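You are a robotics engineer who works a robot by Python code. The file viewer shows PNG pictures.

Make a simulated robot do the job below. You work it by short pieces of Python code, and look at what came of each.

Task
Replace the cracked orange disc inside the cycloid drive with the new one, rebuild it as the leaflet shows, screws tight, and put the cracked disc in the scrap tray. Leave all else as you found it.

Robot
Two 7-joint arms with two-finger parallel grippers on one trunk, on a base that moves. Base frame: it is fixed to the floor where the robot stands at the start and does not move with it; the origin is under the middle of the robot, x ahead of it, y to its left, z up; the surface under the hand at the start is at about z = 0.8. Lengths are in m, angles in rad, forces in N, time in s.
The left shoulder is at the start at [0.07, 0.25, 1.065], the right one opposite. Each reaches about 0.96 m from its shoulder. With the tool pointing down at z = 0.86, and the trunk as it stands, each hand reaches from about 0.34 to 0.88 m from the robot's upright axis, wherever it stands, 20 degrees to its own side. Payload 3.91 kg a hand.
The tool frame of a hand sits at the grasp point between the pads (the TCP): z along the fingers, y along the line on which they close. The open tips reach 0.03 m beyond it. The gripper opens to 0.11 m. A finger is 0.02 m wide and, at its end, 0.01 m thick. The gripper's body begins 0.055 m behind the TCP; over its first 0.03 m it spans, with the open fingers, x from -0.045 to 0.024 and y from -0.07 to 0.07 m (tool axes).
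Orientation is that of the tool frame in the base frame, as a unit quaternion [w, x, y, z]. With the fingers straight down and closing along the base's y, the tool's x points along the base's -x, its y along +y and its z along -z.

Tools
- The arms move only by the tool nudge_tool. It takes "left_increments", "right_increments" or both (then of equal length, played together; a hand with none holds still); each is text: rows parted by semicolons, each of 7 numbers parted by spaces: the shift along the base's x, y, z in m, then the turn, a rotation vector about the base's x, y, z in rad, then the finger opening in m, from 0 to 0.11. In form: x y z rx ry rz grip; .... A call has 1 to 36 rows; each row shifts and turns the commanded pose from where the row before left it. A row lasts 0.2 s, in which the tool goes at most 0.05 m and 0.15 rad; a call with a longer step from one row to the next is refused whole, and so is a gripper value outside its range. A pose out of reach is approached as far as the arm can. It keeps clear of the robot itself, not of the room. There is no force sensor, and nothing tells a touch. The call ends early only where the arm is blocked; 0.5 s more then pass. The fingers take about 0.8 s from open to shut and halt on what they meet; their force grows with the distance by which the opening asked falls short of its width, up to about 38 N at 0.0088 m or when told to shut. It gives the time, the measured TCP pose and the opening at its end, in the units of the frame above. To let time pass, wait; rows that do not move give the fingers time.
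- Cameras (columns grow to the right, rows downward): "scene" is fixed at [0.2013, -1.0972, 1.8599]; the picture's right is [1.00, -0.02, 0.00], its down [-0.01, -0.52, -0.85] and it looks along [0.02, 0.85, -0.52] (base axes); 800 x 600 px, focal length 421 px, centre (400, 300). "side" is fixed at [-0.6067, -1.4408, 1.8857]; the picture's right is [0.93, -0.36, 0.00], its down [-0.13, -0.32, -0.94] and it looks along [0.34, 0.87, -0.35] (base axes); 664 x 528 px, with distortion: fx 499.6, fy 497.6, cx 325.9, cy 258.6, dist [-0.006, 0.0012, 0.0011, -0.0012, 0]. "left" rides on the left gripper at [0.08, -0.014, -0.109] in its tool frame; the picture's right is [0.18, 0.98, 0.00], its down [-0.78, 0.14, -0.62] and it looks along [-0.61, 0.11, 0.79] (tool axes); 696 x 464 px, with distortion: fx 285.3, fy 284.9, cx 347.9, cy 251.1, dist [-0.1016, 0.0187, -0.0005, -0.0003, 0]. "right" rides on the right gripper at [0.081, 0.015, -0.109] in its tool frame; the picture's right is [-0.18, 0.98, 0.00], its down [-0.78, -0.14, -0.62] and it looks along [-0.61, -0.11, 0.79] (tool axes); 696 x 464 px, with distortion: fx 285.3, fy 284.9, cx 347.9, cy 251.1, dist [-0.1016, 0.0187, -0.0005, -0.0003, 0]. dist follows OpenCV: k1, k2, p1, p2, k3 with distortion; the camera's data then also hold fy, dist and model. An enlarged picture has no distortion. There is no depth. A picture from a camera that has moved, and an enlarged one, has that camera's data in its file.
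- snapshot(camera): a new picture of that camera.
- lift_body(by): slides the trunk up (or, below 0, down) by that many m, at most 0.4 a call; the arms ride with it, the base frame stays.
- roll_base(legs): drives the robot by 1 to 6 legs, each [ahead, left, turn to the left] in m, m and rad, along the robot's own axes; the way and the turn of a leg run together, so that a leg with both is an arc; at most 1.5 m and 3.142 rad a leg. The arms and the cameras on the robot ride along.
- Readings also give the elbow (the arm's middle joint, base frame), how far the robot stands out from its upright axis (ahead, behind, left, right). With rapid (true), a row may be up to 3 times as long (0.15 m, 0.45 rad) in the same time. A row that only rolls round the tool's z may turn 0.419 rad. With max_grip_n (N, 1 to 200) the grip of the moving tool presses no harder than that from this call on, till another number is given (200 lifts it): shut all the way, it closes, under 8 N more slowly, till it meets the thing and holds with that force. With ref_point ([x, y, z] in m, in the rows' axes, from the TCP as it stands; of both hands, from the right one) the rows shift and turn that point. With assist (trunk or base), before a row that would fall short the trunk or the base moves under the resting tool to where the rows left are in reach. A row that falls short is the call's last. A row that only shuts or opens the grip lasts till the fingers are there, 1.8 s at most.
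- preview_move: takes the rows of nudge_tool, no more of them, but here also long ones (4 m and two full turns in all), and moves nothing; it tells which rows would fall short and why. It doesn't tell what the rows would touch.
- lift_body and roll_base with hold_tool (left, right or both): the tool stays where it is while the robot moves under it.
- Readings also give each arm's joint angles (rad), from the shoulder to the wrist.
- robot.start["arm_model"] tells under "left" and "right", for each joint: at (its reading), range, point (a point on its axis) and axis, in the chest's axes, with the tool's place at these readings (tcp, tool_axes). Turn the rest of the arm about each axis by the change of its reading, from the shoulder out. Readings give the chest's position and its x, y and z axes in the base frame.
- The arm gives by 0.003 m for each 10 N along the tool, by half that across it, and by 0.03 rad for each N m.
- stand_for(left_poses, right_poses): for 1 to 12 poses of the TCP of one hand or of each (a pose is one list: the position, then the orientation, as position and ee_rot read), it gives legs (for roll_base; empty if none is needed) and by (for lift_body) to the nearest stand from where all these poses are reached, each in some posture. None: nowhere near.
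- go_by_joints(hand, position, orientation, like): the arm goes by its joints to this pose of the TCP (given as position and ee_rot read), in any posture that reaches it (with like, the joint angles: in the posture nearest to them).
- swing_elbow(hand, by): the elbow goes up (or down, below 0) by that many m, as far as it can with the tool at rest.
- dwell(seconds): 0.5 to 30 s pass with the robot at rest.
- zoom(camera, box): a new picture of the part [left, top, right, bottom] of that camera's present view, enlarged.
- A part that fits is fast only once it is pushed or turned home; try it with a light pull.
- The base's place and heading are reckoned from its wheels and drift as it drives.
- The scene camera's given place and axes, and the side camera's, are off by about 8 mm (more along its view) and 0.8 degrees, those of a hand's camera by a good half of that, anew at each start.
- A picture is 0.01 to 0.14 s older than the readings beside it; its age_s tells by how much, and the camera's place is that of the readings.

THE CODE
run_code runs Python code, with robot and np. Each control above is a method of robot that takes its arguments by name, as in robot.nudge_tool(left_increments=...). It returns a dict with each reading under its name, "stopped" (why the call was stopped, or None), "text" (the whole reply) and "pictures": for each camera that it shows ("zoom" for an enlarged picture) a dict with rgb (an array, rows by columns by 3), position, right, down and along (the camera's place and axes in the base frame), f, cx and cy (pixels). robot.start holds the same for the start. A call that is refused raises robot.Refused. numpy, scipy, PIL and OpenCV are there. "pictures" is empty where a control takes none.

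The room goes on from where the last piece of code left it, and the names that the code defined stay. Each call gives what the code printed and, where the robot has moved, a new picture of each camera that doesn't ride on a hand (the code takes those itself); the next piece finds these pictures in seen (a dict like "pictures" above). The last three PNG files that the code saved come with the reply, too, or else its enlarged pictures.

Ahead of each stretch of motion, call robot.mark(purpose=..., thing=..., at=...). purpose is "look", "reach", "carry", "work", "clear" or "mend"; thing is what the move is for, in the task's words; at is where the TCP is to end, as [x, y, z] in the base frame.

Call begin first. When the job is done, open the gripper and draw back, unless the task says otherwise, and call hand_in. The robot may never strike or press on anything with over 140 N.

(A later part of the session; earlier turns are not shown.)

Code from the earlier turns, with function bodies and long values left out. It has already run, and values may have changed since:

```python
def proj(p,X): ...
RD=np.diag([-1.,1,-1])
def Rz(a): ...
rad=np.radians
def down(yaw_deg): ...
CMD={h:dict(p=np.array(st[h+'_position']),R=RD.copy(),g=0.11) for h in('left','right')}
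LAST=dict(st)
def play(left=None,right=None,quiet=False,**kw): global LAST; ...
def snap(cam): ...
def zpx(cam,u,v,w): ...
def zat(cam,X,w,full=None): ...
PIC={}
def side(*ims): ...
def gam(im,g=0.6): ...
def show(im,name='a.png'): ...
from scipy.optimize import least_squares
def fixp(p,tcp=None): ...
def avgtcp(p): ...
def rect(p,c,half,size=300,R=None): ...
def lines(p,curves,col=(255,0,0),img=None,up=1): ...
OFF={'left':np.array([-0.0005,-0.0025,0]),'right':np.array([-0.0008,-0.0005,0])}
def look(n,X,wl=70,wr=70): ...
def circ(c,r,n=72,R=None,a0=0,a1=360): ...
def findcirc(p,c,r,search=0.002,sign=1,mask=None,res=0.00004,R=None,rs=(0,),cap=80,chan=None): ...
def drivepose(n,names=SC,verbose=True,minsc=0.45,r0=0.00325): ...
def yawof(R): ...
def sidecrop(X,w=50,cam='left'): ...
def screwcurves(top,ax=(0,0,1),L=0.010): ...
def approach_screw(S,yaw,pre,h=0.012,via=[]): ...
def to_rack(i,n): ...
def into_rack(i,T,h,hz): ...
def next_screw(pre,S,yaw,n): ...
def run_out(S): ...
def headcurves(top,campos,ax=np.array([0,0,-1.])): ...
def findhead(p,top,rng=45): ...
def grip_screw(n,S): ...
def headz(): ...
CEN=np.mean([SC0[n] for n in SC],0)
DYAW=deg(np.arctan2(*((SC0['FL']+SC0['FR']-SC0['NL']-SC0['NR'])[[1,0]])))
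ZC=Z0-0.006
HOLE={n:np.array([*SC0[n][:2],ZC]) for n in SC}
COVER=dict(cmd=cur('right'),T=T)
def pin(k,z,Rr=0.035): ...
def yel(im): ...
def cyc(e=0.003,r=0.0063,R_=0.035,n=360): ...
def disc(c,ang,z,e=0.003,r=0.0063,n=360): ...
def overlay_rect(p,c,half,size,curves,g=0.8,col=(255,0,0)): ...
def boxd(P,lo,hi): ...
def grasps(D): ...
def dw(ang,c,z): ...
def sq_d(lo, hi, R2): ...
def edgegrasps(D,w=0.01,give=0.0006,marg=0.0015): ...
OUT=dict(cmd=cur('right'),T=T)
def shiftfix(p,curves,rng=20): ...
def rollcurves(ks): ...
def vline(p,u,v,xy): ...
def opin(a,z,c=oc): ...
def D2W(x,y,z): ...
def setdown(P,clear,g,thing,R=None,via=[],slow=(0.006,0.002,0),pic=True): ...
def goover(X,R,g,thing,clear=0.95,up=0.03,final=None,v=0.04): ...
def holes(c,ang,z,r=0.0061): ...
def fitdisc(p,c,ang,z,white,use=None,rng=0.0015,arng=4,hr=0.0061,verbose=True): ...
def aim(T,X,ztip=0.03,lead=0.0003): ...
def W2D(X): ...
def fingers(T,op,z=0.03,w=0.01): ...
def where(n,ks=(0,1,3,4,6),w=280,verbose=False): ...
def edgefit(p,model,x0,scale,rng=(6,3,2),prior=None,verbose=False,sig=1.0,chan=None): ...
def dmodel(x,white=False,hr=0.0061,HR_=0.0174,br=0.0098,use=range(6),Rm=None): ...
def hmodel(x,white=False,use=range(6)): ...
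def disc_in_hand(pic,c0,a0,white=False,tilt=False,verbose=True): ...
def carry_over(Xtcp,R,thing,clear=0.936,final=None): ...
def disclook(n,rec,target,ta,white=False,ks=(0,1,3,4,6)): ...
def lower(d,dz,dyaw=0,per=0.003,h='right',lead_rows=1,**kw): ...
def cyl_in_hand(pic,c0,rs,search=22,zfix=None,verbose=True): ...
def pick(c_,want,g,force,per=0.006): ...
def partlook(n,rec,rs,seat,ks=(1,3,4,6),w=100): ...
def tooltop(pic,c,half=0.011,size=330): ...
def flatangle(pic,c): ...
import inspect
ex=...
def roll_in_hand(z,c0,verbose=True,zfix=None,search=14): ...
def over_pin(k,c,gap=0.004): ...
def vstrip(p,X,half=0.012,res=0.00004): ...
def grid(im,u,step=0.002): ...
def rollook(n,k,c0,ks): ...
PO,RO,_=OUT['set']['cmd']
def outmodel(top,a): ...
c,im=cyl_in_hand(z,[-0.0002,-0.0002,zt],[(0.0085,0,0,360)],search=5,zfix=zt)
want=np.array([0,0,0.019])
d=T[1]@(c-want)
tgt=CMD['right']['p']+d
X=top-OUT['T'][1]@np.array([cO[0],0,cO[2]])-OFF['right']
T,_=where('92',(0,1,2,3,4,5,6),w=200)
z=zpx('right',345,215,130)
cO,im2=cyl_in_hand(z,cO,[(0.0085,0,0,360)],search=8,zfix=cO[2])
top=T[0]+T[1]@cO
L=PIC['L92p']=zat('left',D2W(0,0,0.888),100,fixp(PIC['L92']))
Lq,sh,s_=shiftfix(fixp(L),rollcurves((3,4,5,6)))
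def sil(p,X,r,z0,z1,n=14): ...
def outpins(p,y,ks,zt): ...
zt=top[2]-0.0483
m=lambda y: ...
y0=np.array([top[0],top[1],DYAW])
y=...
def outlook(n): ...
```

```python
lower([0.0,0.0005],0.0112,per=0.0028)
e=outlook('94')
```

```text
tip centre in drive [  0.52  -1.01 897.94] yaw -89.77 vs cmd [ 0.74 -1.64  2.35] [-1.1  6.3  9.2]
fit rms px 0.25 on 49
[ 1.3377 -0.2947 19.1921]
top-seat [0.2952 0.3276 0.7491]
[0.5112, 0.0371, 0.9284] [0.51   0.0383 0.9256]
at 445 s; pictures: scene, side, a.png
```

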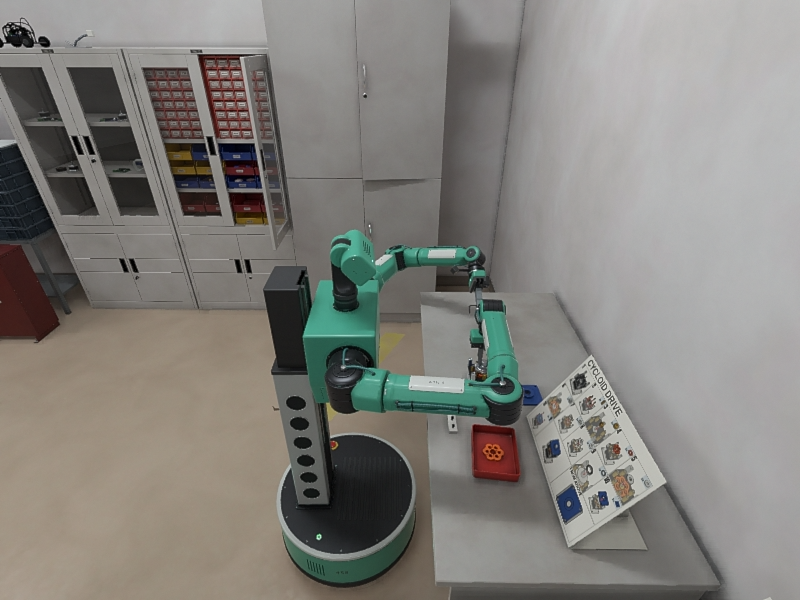

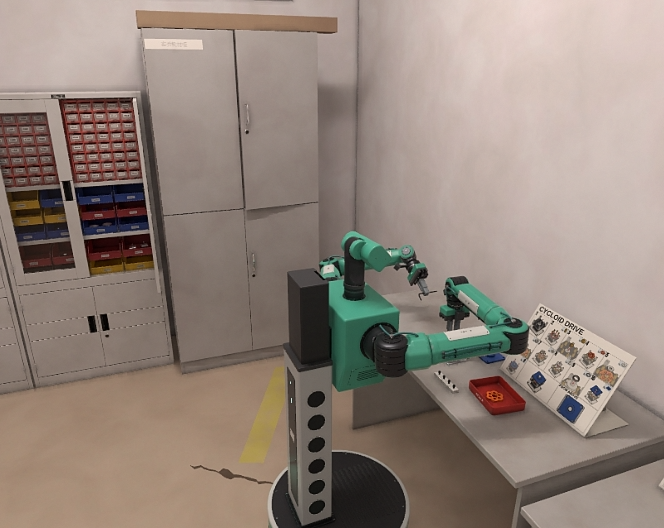

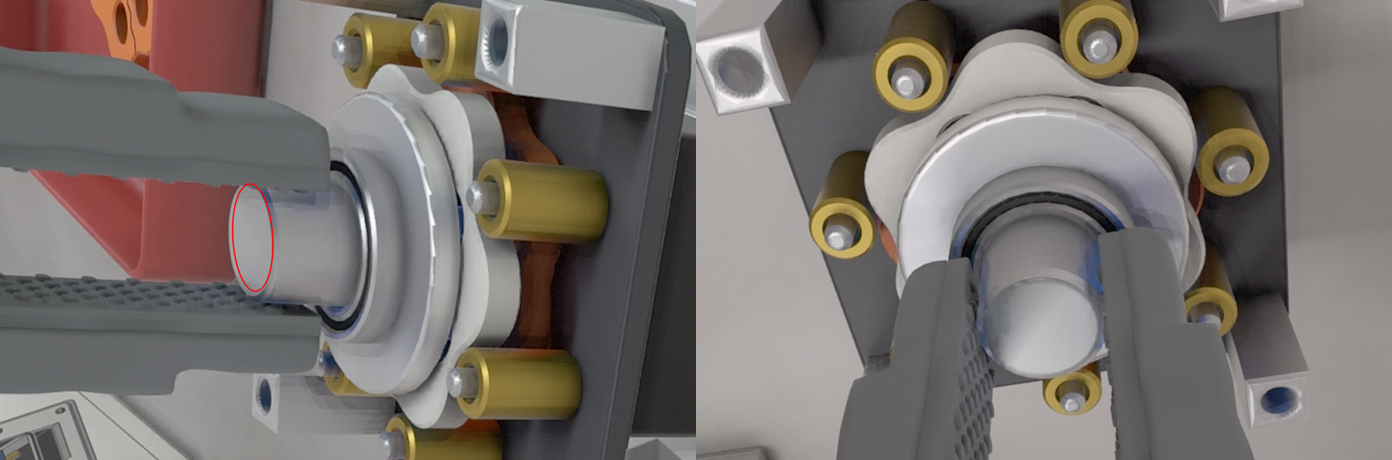

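```python
c=CMD['right'];robot.mark(purpose='clear',thing='output',at=list(c['p']+[0,0,0.03]))
q=c['p']+[-0.0002,-0.0002,-0.0009]
play(right=[(q,c['R'],0),(q,c['R'],0),(q,c['R'],0.034)],quiet=True)
e=outlook('95')
print([k for k in PIC if k[0]=='L' and not k.endswith('z')])
print({k:(v if k in('cmd','T','c3') else type(v)) for k,v in COVER.items()});print(COVER['set'] if not isinstance(COVER['set'],dict) else (COVER['set']['cmd'],COVER['set']['T']));print(HOLE)
```

```text
tip centre in drive [  0.52  -1.18 896.21] yaw -89.79 vs cmd [ 0.98 -1.59  1.51] [-1.9  7.7  8.9]
fit rms px 0.30 on 60
[ 0.8604 -0.3795 19.1921]
top-seat [ 0.2067 -0.3085 -0.9806]
[0.5106, 0.0375, 0.926] [0.5098 0.0381 0.9247]
['L0', 'L0f1', 'L0f2', 'L0d', 'L0FL', 'L0b', 'L1', 'L1b', 'L0dd', 'L4', 'L4NL', 'L4NR', 'L4FL', 'L4FR', 'L4r', 'L4k', 'L5', 'L5k', 'L6', 'L6NL', 'L6NR', 'L6FL', 'L6FR', 'L6r', 'L6n', 'L7', 'L7NR', 'L7FL', 'L7FR', 'L8', 'L8NR', 'L8FL', 'L8FR', 'L9', 'L9NR', 'L9FL', 'L9FR', 'L10', 'L10NR', 'L10FL', 'L10FR', 'L11', 'L11NL', 'L11NR', 'L11FL', 'L11FR', 'L12', 'L12NL', 'L12NR', 'L12FL', 'L12FR', 'L13', 'L13NR', 'L13FR', 'L14', 'L14NR', 'L14FR', 'L15', 'L15NR', 'L15FR', 'L16', 'L16NL', 'L16NR', 'L16FL', 'L16FR', 'L16k', 'L17', 'L17NL', 'L17NR', 'L17FL', 'L17FR', 'L18', 'L18NL', 'L18NR', 'L18FL', 'L18FR', 'L19', 'L19NL', 'L19NR', 'L19FL', 'L19FR', 'L20', 'L20NL', 'L20NR', 'L20FL', 'L20FR', 'L21', 'L21NL', 'L21NR', 'L21FL', 'L21FR', 'L22', 'L23', 'L24', 'L25_0', 'L25_1', 'L25_2', 'L25', 'L25NL', 'L25FL', 'L25FR', 'L26', 'L27', 'L30', 'L36', 'L37', 'L38', 'L39', 'L41', 'L41y', 'L41p3', 'L41p4', 'L42', 'L43', 'L44', 'L45', 'L46', 'L48', 'L49', 'L50', 'L51', 'L52', 'L53', 'L54', 'L55', 'L55y', 'L56', 'L57', 'L58', 'L58y', 'L59', 'L60', 'L62', 'L63', 'L64', 'L65', 'L66', 'L68', 'L69', 'L70',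 'L71', 'L72', 'L73', 'L74', 'L75', 'L76', 'L77', 'L78', 'L79', 'L80', 'L81', 'L82', 'L83', 'L84', 'L85', 'L86', 'L86p', 'L87', 'L87p', 'L88', 'L89', 'L89p', 'L90', 'L90p', 'L91', 'L91o', 'L92', 'L92p', 'L93', 'L93p', 'L94', 'L94p', 'L95', 'L95p']
{'cmd': (array([0.5096, 0.0393, 0.9244]), array([[ 0.0288,  0.9996, -0.    ],
       [ 0.9996, -0.0288, -0.    ],
       [-0.    , -0.    , -1.    ]]), 0.0), 'T': (array([0.5101, 0.0374, 0.9261]), array([[ 0.0297,  0.9996, -0.0039],
       [ 0.9996, -0.0297, -0.004 ],
       [-0.0041, -0.0038, -1.    ]])), 'set': <class 'tuple'>, 'pic': <class 'dict'>}
(array([ 0.66  , -0.02  ,  0.8378]), array([[ 0.0288,  0.9996, -0.    ],
       [ 0.9996, -0.0288, -0.    ],
       [-0.    , -0.    , -1.    ]]), 0.0)
{'NL': array([0.4722, 0.0777, 0.8938]), 'NR': array([ 0.47  , -0.0002,  0.8938]), 'FL': array([0.5501, 0.0754, 0.8938]), 'FR': array([ 0.5479, -0.0024,  0.8938])}
at 446 s; pictures: scene, side, a.png
```

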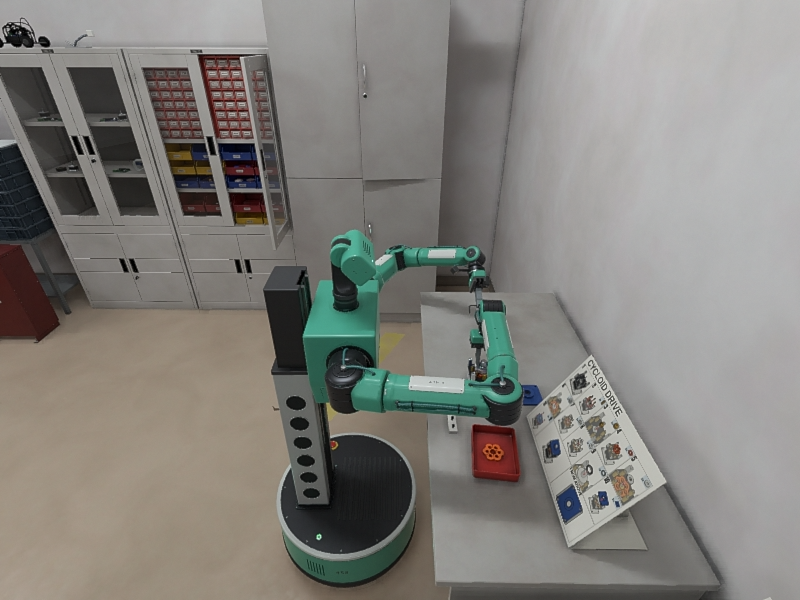

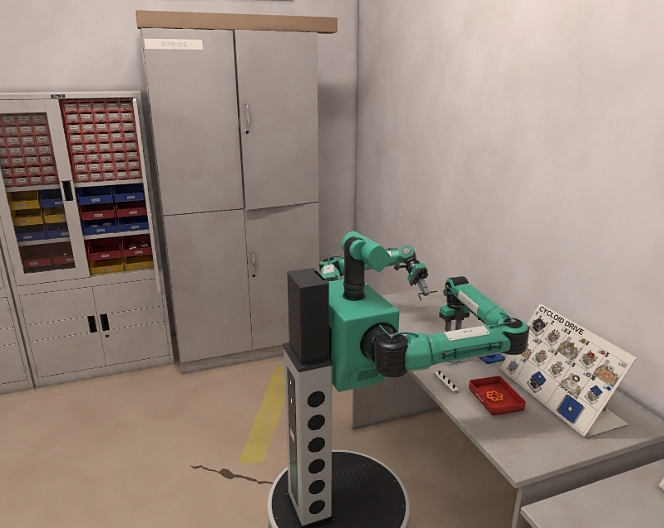

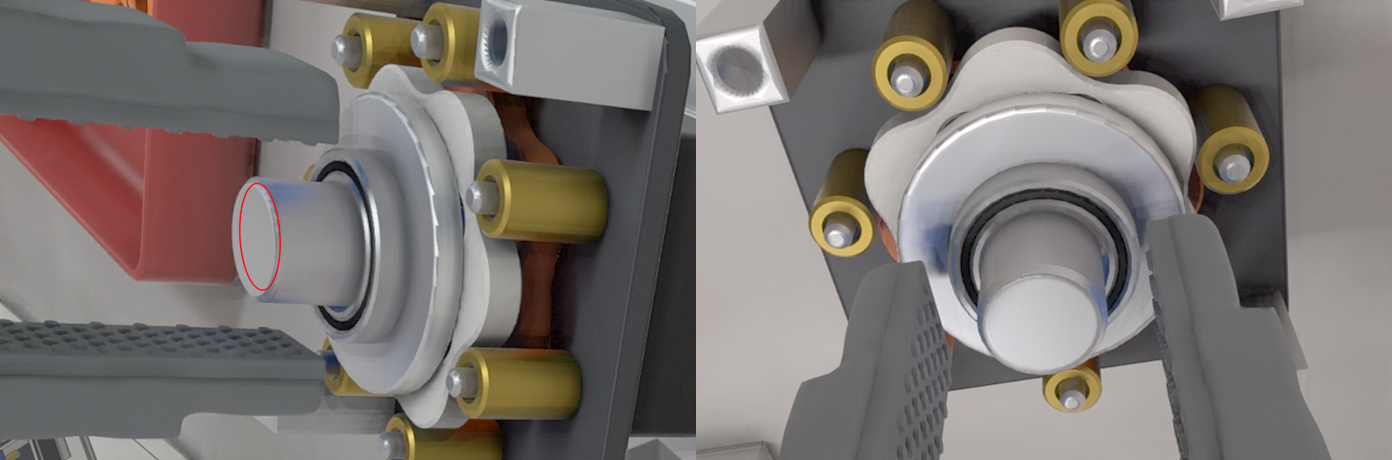

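```python
ims=[]
for k in ('L39z','L41z','L42z','L43z','L95p'):
    if k in PIC:
        q,sh,s_=shiftfix(fixp(PIC[k]),rollcurves((3,4,5,6)));print(k,sh,s_)
        a,s1,u=vstrip(q,D2W(0,0,0.89),half=0.035,res=0.00012);ims.append(grid(gam(a),u,0.005))
show(np.vstack([side(ims[0],ims[1]),side(ims[-2],ims[-1])]))
```

```text
L39z [1.  0.5] 0.40477918088012327
L41z [1.5 0.5] 0.4869187742145479
L42z [1.5 1. ] 0.48231050850566004
L43z [1.5 0.5] 0.4777759858056561
L95p [-2.5  4. ] 0.4739523496716079
at 446 s; pictures: a.png
```

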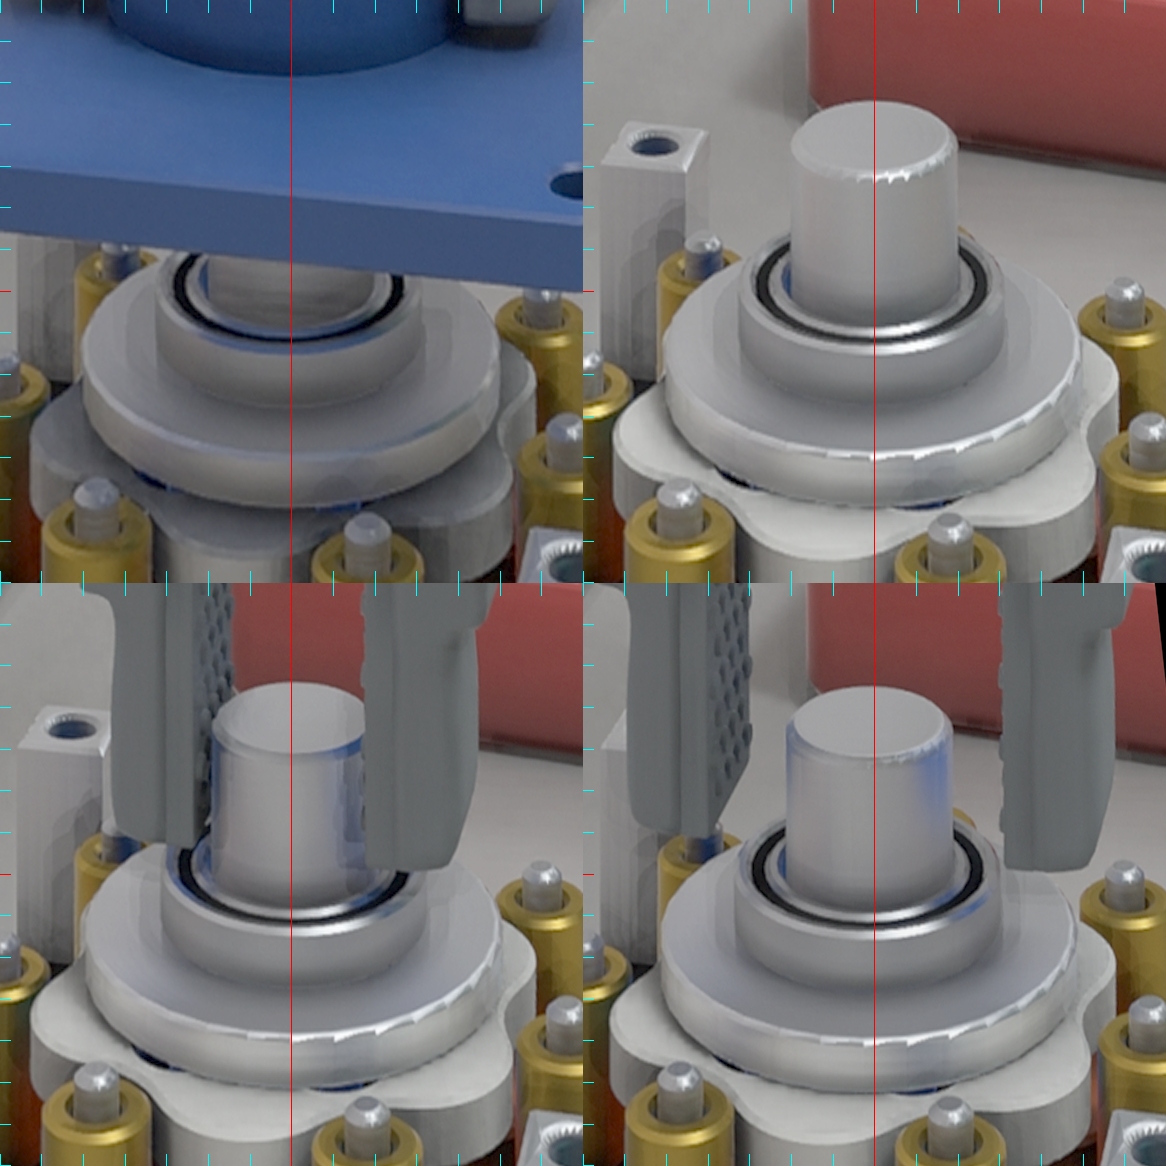

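```python
PC,RC,_=COVER['set']
goover(PC+[0,0,0.003],RC,0.06,'blue cover',clear=0.948,up=0.016,final=PC)
f=snap('right');T=avgtcp(f);PIC['R96']=f;z=PIC['R96z']=zpx('right',345,190,330)
p=fixp(z,T)
zc=0.8012+0.006
show(side(gam(z['rgb']),rect(p,[0.66,-0.021,zc],0.065,700)))
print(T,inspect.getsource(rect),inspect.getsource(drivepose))
```

```text
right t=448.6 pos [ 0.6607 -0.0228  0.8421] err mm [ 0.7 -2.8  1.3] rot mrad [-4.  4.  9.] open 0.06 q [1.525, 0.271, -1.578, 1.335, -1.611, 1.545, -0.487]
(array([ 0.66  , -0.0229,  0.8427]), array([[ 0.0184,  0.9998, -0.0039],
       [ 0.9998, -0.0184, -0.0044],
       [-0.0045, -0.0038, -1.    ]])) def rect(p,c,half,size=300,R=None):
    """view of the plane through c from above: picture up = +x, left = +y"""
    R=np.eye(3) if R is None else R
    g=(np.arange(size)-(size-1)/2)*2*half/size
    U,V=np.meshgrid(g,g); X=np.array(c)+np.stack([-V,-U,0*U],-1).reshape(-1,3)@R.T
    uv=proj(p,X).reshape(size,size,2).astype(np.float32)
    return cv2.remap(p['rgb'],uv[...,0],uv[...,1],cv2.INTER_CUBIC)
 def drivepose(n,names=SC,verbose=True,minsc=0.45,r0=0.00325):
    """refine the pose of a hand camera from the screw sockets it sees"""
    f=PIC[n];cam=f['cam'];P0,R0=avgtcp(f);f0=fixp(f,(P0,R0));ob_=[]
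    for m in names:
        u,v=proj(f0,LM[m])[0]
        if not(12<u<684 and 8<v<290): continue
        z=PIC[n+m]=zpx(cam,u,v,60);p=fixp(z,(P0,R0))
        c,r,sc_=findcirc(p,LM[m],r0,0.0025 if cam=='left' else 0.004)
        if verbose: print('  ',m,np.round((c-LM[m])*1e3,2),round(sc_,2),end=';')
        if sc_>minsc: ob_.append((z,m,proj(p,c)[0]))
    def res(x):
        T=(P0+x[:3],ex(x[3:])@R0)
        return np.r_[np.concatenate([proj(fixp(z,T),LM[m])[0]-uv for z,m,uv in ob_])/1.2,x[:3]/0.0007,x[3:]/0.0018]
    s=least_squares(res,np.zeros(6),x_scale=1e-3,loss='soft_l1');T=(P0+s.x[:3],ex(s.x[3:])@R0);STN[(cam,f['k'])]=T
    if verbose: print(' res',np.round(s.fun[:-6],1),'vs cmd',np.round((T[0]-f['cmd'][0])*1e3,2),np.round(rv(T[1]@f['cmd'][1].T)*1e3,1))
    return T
at 449 s; pictures: scene, side, a.png
```

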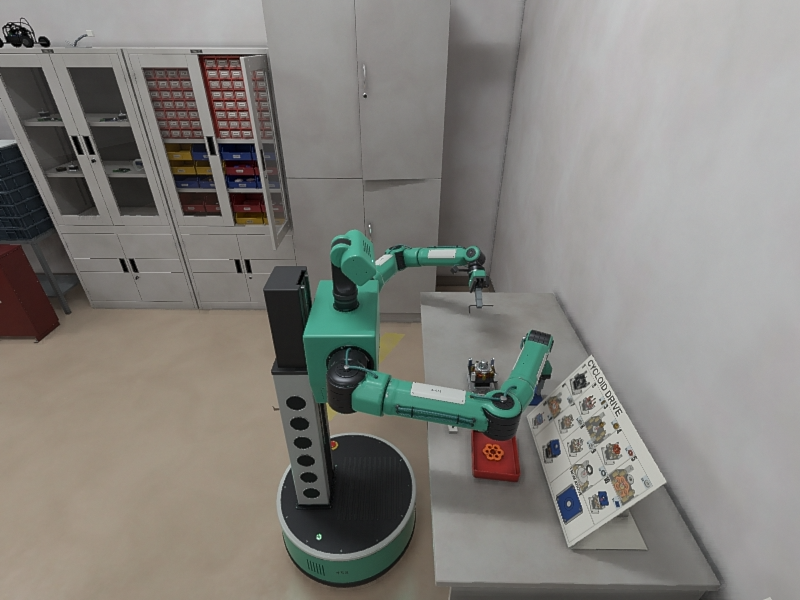

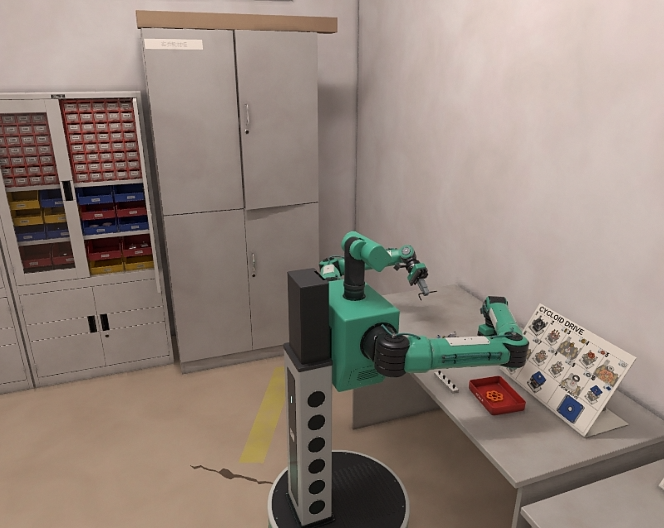

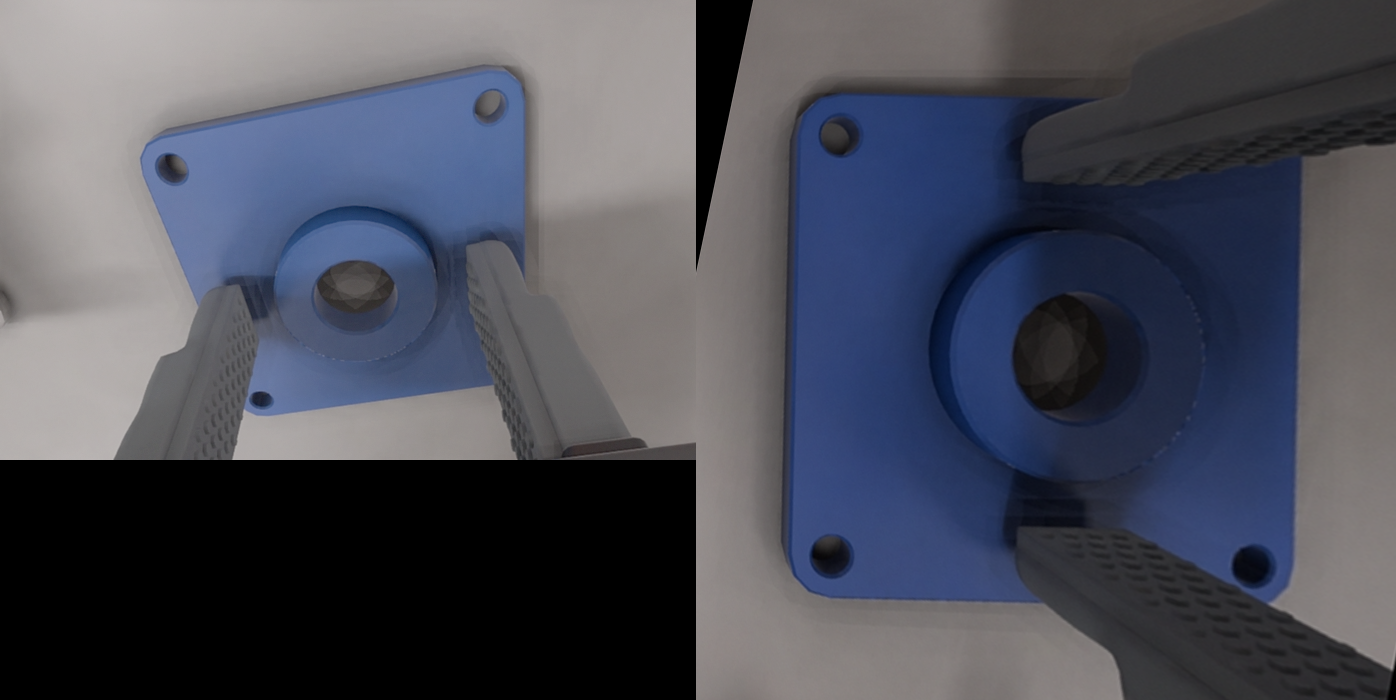

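```python
HXY={'NL':(-0.039,0.039),'NR':(-0.039,-0.039),'FL':(0.039,0.039),'FR':(0.039,-0.039)}
def cover_in_hand(c0,a0,names=('NL','FL','NR'),tilt=False):
    """top-face centre in the tool frame, and the cover's yaw minus the hand's"""
    T0=(np.zeros(3),RD);f=fixp(snap('right'),T0);x0=np.r_[RD@np.array(c0),a0,0,0];ob=[];ims=[]
    def H(x,n): return x[:3]+ex(np.array([x[4],x[5],0]))@Rz(rad(x[3]))@np.array([*HXY[n],0])
    for n in names:
        z=fixp(zat('right',H(x0,n),60,f),T0);c,r,s_=findcirc(z,H(x0,n),0.0041,0.003,sign=1,rs=(-0.0001,0,0.0001));ob.append((z,n,proj(z,c)[0]));print(n,round(r*1e3,2),round(s_,2),end='; ')
        ims.append(lines(z,[circ(c,r,40)])[60:400,180:520])
    def res(x): return np.r_[np.concatenate([proj(z,H(x,n))[0]-uv for z,n,uv in ob]),x[4:]/(0.02 if tilt else 0.002)]
    s=least_squares(res,x0,x_scale=[1e-3]*3+[1,.01,.01]);print('res',np.round(s.fun,1))
    return RD@s.x[:3],s.x[3],s.x[4:],side(*ims)
cC,aC,tl,im=cover_in_hand([0.002,0,T[0][2]-zc],90.0);print(cC*1e3,aC,tl,T[0]+T[1]@cC)
show(im)
```

```text
NL 4.2 0.99; FL 4.2 0.8; NR 4.2 0.91; res [ 0.5 -0.1 -0.2 -0.2 -0.3  0.4  0.4  0.9]
[ 2.0166  0.1321 35.0606] 89.75093064166934 [0.0008 0.0017] [ 0.66   -0.0211  0.8076]
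at 449 s; pictures: a.png
```

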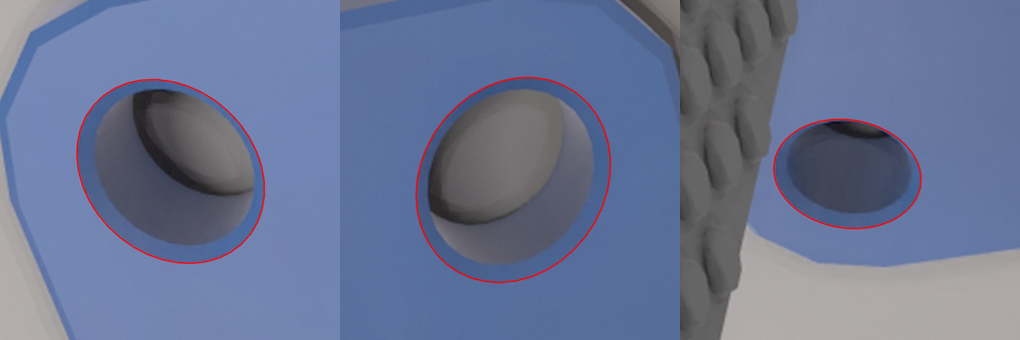

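```python
want=np.array([0,0,0.0325]);d=T[1]@(cC-want);tgt=CMD['right']['p']+d*[1,0.85,1]
robot.mark(purpose='reach',thing='blue cover',at=list(tgt))
play(right=[(tgt,RC,0.06),(tgt,RC,0.06),(tgt,RC,0)],max_grip_n=25)
cC,aC,tl,im=cover_in_hand(want,aC);print(cC*1e3,aC,tl,LAST['right_opening'])
assert 0.041<LAST['right_opening']<0.046
Rc=down(DYAW-aC-0.5)
X=D2W(0,0,0.908+0.006+0.003)-Rc@cC-OFF['right'];print(X,yawof(Rc))
carry_over(X,Rc,'blue cover',clear=0.96,final=X-[0,0,0.0232])
cC,aC,tl,im=cover_in_hand(cC,aC,tilt=True);print(cC*1e3,aC,tl)
look('97',D2W(0,0,0.9),170,300);T=avgtcp(PIC['R97']);print('cover-seat',(T[0]+T[1]@cC-D2W(0,0,ZC))*1e3,yawof(T[1])+aC-DYAW)
show(side(gam(PIC['L97z']['rgb']),gam(PIC['R97z']['rgb'])))
```

```text
right t=450.0 pos [ 0.6607 -0.0218  0.8418] err mm [ 0.5 -3.5  3.6] rot mrad [ 0.  3. 12.] open 0.0429 q [1.522, 0.265, -1.578, 1.328, -1.613, 1.539, -0.49]
NL 4.2 0.98; FL 4.2 0.75; NR 4.2 0.21; res [ -2.5   4.9   3.3  -0.4  -1.2  -5.7  -2.1 -10.1]
[-0.3962  0.1238 31.7406] 89.79109303276998 [-0.0042 -0.0202] 0.0429
[0.5094 0.0401 0.9462] -91.94007697379759
right t=453.3 pos [0.5096 0.0371 0.9482] err mm [ 0.2 -3.   2. ] rot mrad [-3.  0.  8.] open 0.0429 q [1.656, 0.25, -1.487, 1.745, -1.471, 1.66, -0.042]
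NL 4.1 0.85; FL 4.2 0.81; NR 4.2 0.2; res [ 0.1  0.3  0.1 -0.2 -0.2 -0.2  0.7 -1.8]
[-0.4057  0.0534 31.5129] 89.97854893663217 [ 0.0132 -0.0363]
cover-seat [-0.5126 -0.1845 23.3289] 0.17203789188216967
at 453 s; pictures: scene, side, a.png
```

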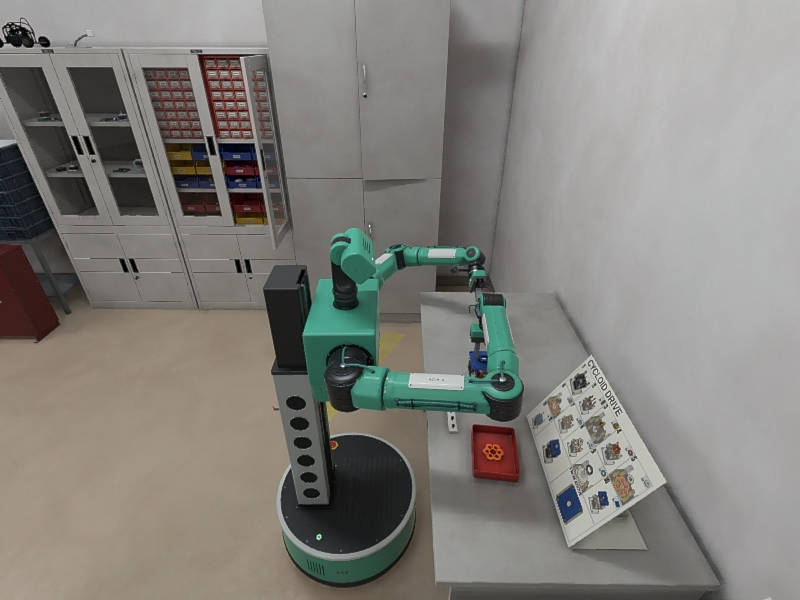

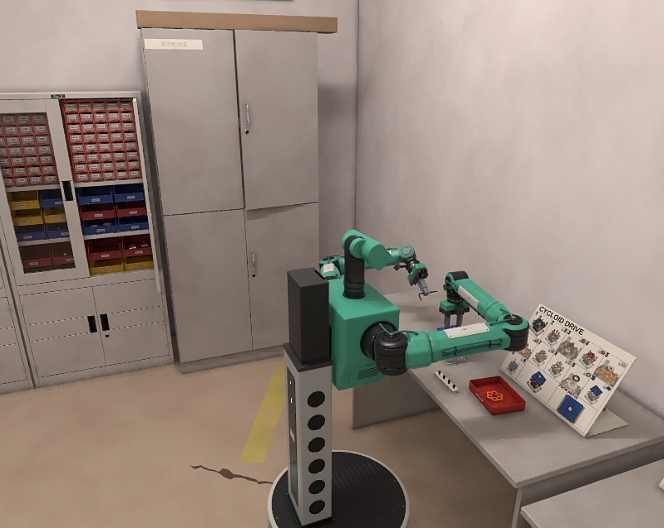

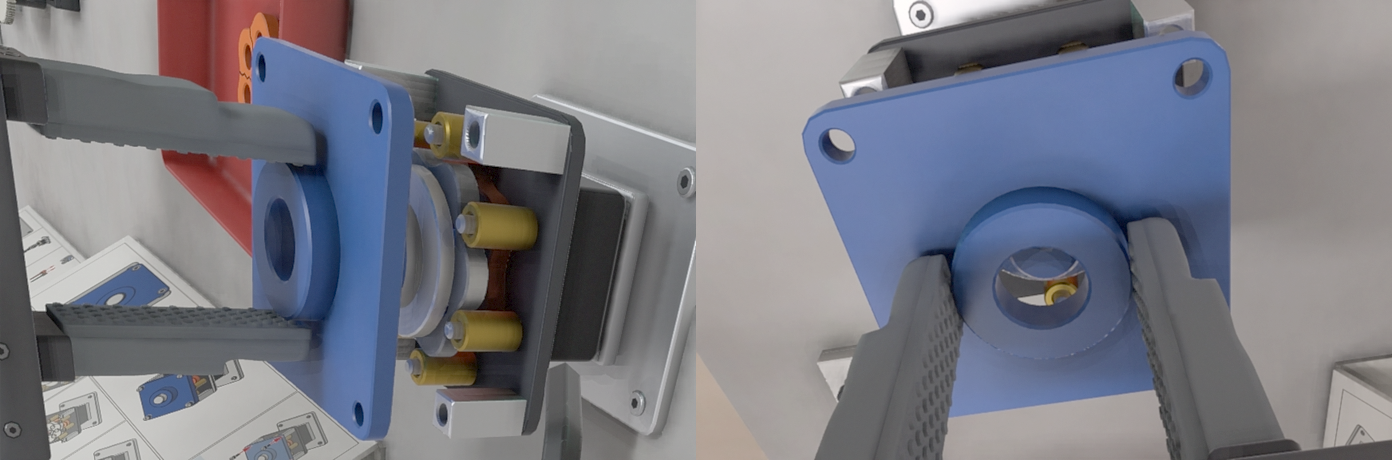

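```python
def post(n,z=0.8878): return np.array([HOLE[n][0],HOLE[n][1],z])
def covlook(n,ks=(3,4)):
    global cC,aC
    cC,aC,tl,im=cover_in_hand(cC,aC,names=('NL','FL'));print(cC*1e3,aC)
    look(n,D2W(0,0,0.9),170,300);T=avgtcp(PIC['R'+n]);W=T[0]+T[1]@cC;a=yawof(T[1])+aC
    print('cover-seat (right)',np.round((W-D2W(0,0,ZC))*1e3,2),round(a-DYAW,2))
    Lq,sh,s_=shiftfix(fixp(PIC['L'+n+'z']),rollcurves(ks),12);print(sh,s_)
    def m(y): return [circ(np.array(y[:3])+Rz(rad(y[3]))@np.array([*HXY[k],0]),r,30) for k in ('NL','FL','NR') for r in (0.0042,)]+[circ(np.array(y[:3])+Rz(rad(y[3]))@np.array([*HXY[k],-0.0007]),0.0035,30) for k in ('NL','FL','NR')]
    y=edgefit(Lq,m,np.r_[W,a],[1e-3]*3+[1],rng=(4,2.5,2),prior=lambda y:[(y[2]-W[2])/0.0003],verbose=True)
    print('cover-seat (left)',np.round((y[:3]-D2W(0,0,ZC))*1e3,2),round(y[3]-DYAW,2))
    show(side(lines(Lq,m(y)+rollcurves(ks)+[circ(post(k),0.004,30) for k in('NL','FL')],up=2)[:,400:1300],gam(PIC['R'+n+'z']['rgb'])));print(LAST['right_position'],CMD['right']['p'])
cC=np.array([-0.0003,0,0.033]);aC=89.8
covlook('97')
```

```text
NL 4.2 0.87; FL 4.2 0.86; res [ 0.  0.  0.  0.  0. -0.]
[-0.4608  0.0109 33.0866] 89.73371949233457
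cover-seat (right) [-0.56 -0.24 21.76] -0.07
[-10.   -1.5] 0.35264847887196527
fit rms px 0.89 on 96
cover-seat (left) [-2.07  0.36 21.35] -0.06
[0.5096, 0.0371, 0.9482] [0.5094 0.0401 0.9462]
at 453 s; pictures: a.png
```

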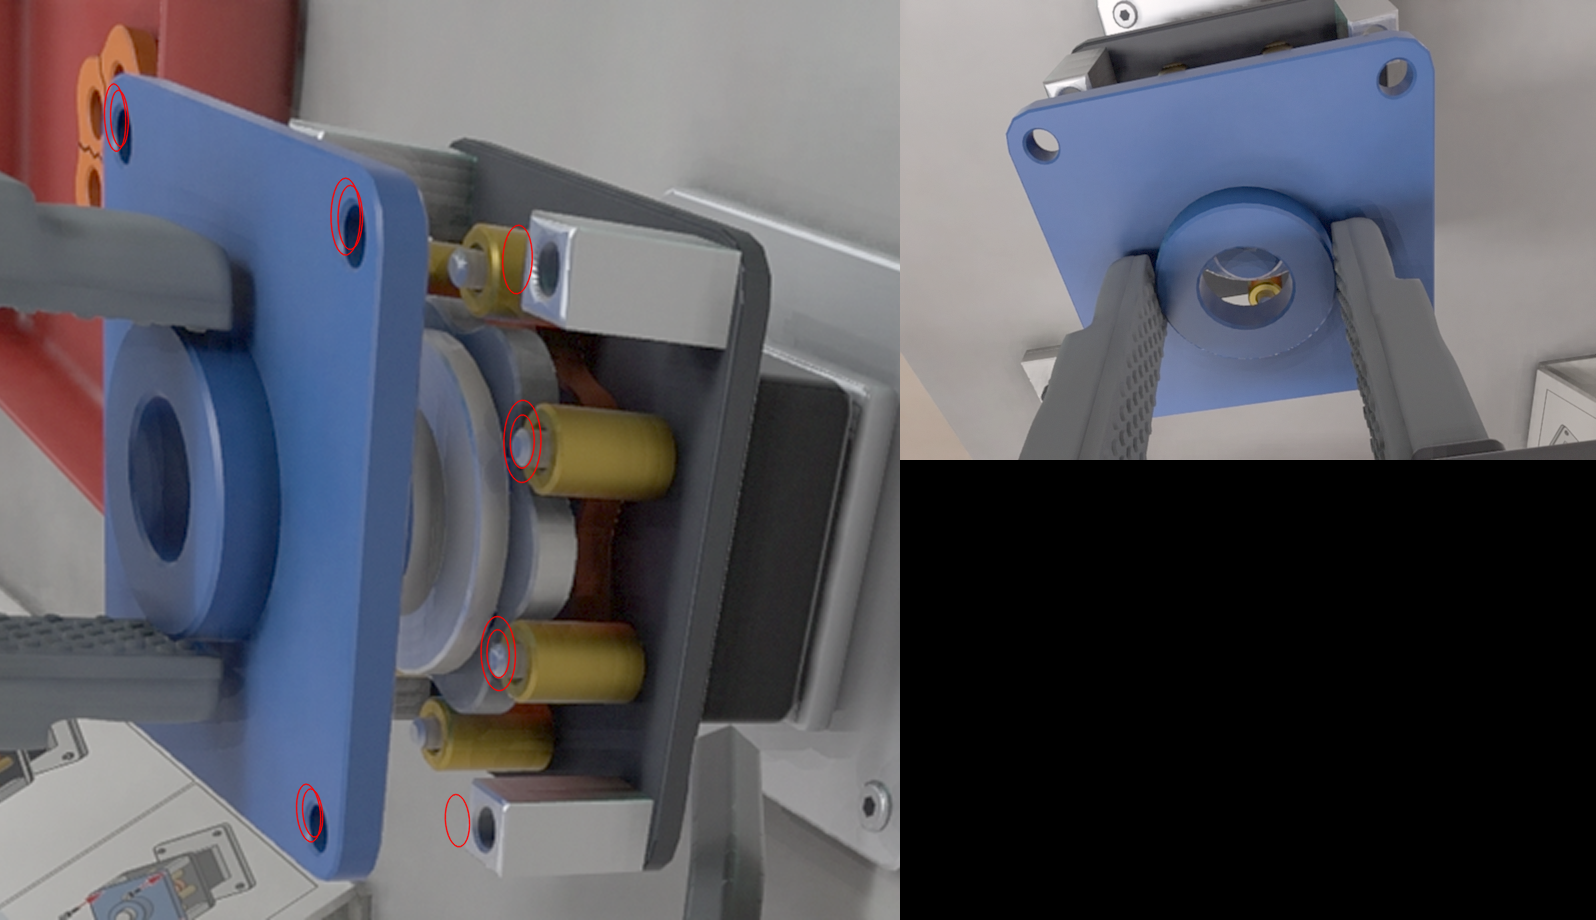

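```python
def refcurves(p):
    cs=rollcurves((3,4))
    for k in (3,4): cs+=sil(p,pin(k,0.87),0.006,0.861,0.877,20)
    return cs
def covlook(n,ks=(3,4)):
    global cC,aC
    cC,aC,tl,im=cover_in_hand(cC,aC,names=('NL','FL'));print(cC*1e3,aC)
    look(n,D2W(0,0,0.9),140,300);T=avgtcp(PIC['R'+n]);W=T[0]+T[1]@cC;a=yawof(T[1])+aC
    print('cover-seat (right)',np.round((W-D2W(0,0,ZC))*1e3,2),round(a-DYAW,2))
    p=fixp(PIC['L'+n+'z']);Lq,sh,s_=shiftfix(p,refcurves(p),5);print(sh,s_)
    def m(y): return [circ(np.array(y[:3])+Rz(rad(y[3]))@np.array([*HXY[k],0]),r,30) for k in ('NL','FL','NR') for r in (0.0042,)]+[circ(np.array(y[:3])+Rz(rad(y[3]))@np.array([*HXY[k],-0.0007]),0.0035,30) for k in ('NL','FL','NR')]
    y=edgefit(Lq,m,np.r_[W,a],[1e-3]*3+[1],rng=(4,2.5,2),prior=lambda y:[(y[2]-W[2])/0.0001],verbose=True)
    print('cover-seat (left)',np.round((y[:3]-D2W(0,0,ZC))*1e3,2),round(y[3]-DYAW,2))
    show(side(lines(Lq,m(y)+refcurves(Lq)+[circ(post(k),0.004,30) for k in('NL','FL')],up=2)[:,300:1200],gam(PIC['R'+n+'z']['rgb'])));print(LAST['right_position'],CMD['right']['p'])
covlook('97')
```

```text
NL 4.2 0.88; FL 4.2 0.88; res [-0.  0.  0. -0. -0.  0.]
[-0.4658  0.0059 33.0865] 89.72637396332216
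cover-seat (right) [-0.56 -0.25 21.76] -0.08
[-2.   2.5] 0.5515543290738728
fit rms px 0.44 on 140
cover-seat (left) [-0.49  0.3  22.96] -0.01
[0.5096, 0.0371, 0.9482] [0.5094 0.0401 0.9462]
at 453 s; pictures: a.png
```

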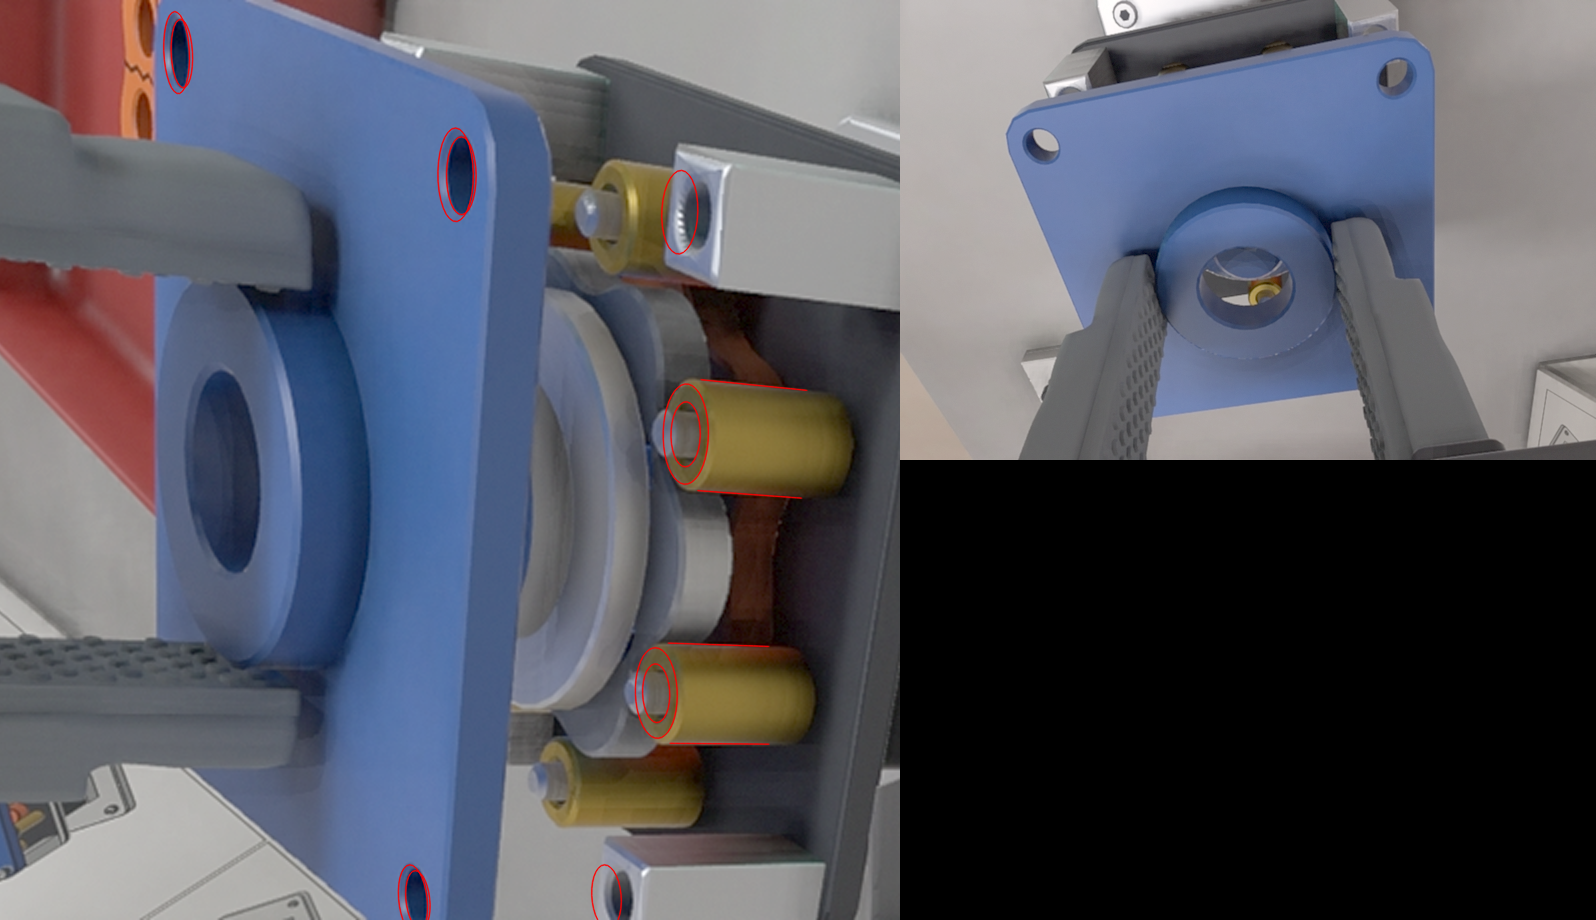

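```python
robot.mark(purpose='carry',thing='blue cover',at=list(CMD['right']['p']+[0.0006,0,-0.0225]))
lower([0.0006,0.0],0.0135,per=0.0034)
covlook('98')
```

```text
NL 4.2 0.85; FL 4.2 0.79; res [ 0. -0.  0. -0.  0.  0.]
[-0.4605  0.0127 33.0691] 89.72640903895312
cover-seat (right) [-1.72 -0.79  9.77] -0.11
[-2.5  2.5] 0.5465536357267188
fit rms px 0.57 on 146
cover-seat (left) [-0.56  0.36  9.75] 0.1
[0.5091, 0.0373, 0.9368] [0.51   0.0401 0.9327]
at 455 s; pictures: scene, side, a.png
```

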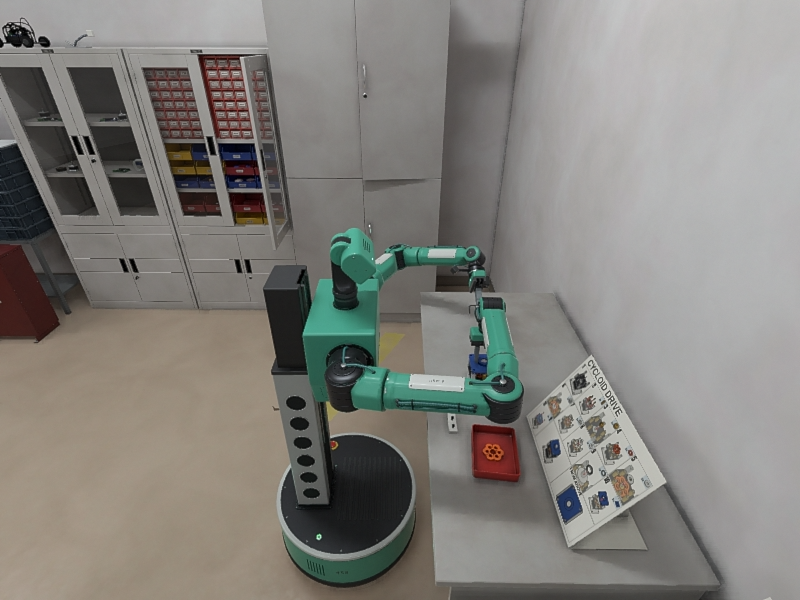

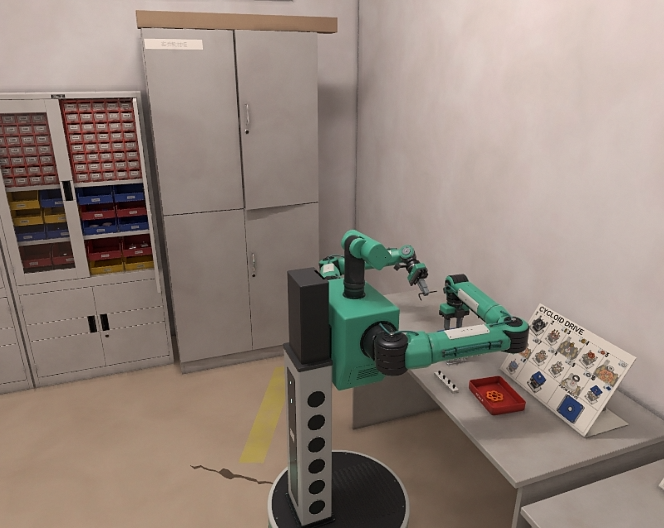

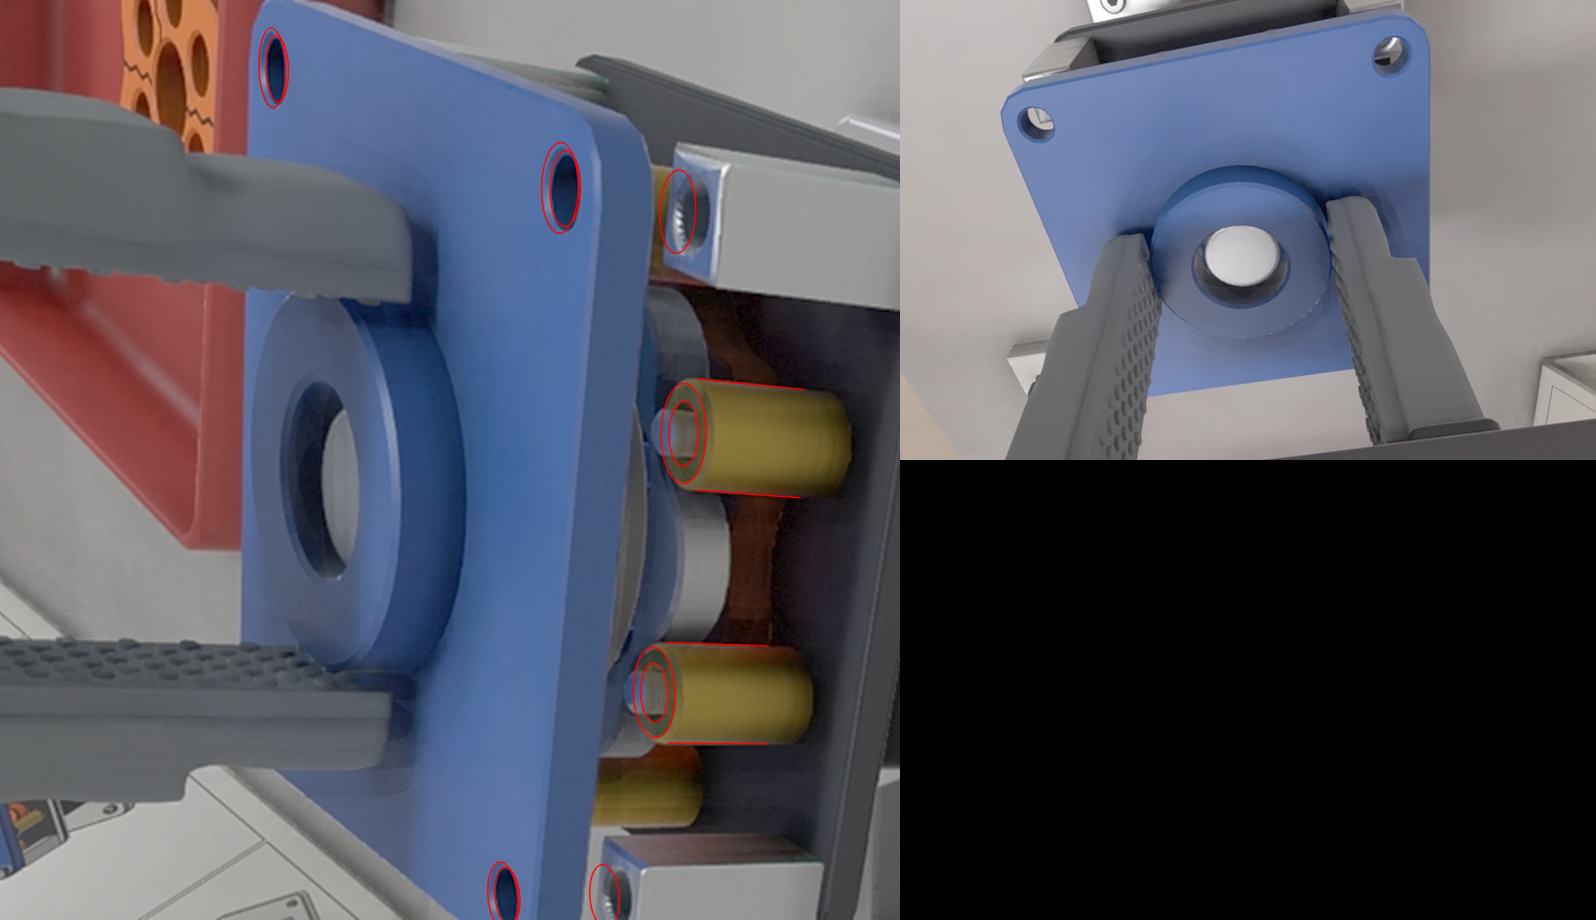

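```python
lower([0.0005,0.0],0.0085,per=0.0022)
covlook('99')
```

```text
NL 4.2 0.97; FL 4.2 0.83; res [0. 0. 0. 0. 0. 0.]
[-0.4605  0.0127 33.0691] 89.72640903895312
cover-seat (right) [ 0.11 -0.08  0.56] -0.06
[2. 3.] 0.4711215918974157
fit rms px 0.53 on 132
cover-seat (left) [0.14 0.01 1.55] -0.44
[0.5108, 0.0385, 0.9269] [0.5105 0.0401 0.9242]
at 456 s; pictures: scene, side, a.png
```

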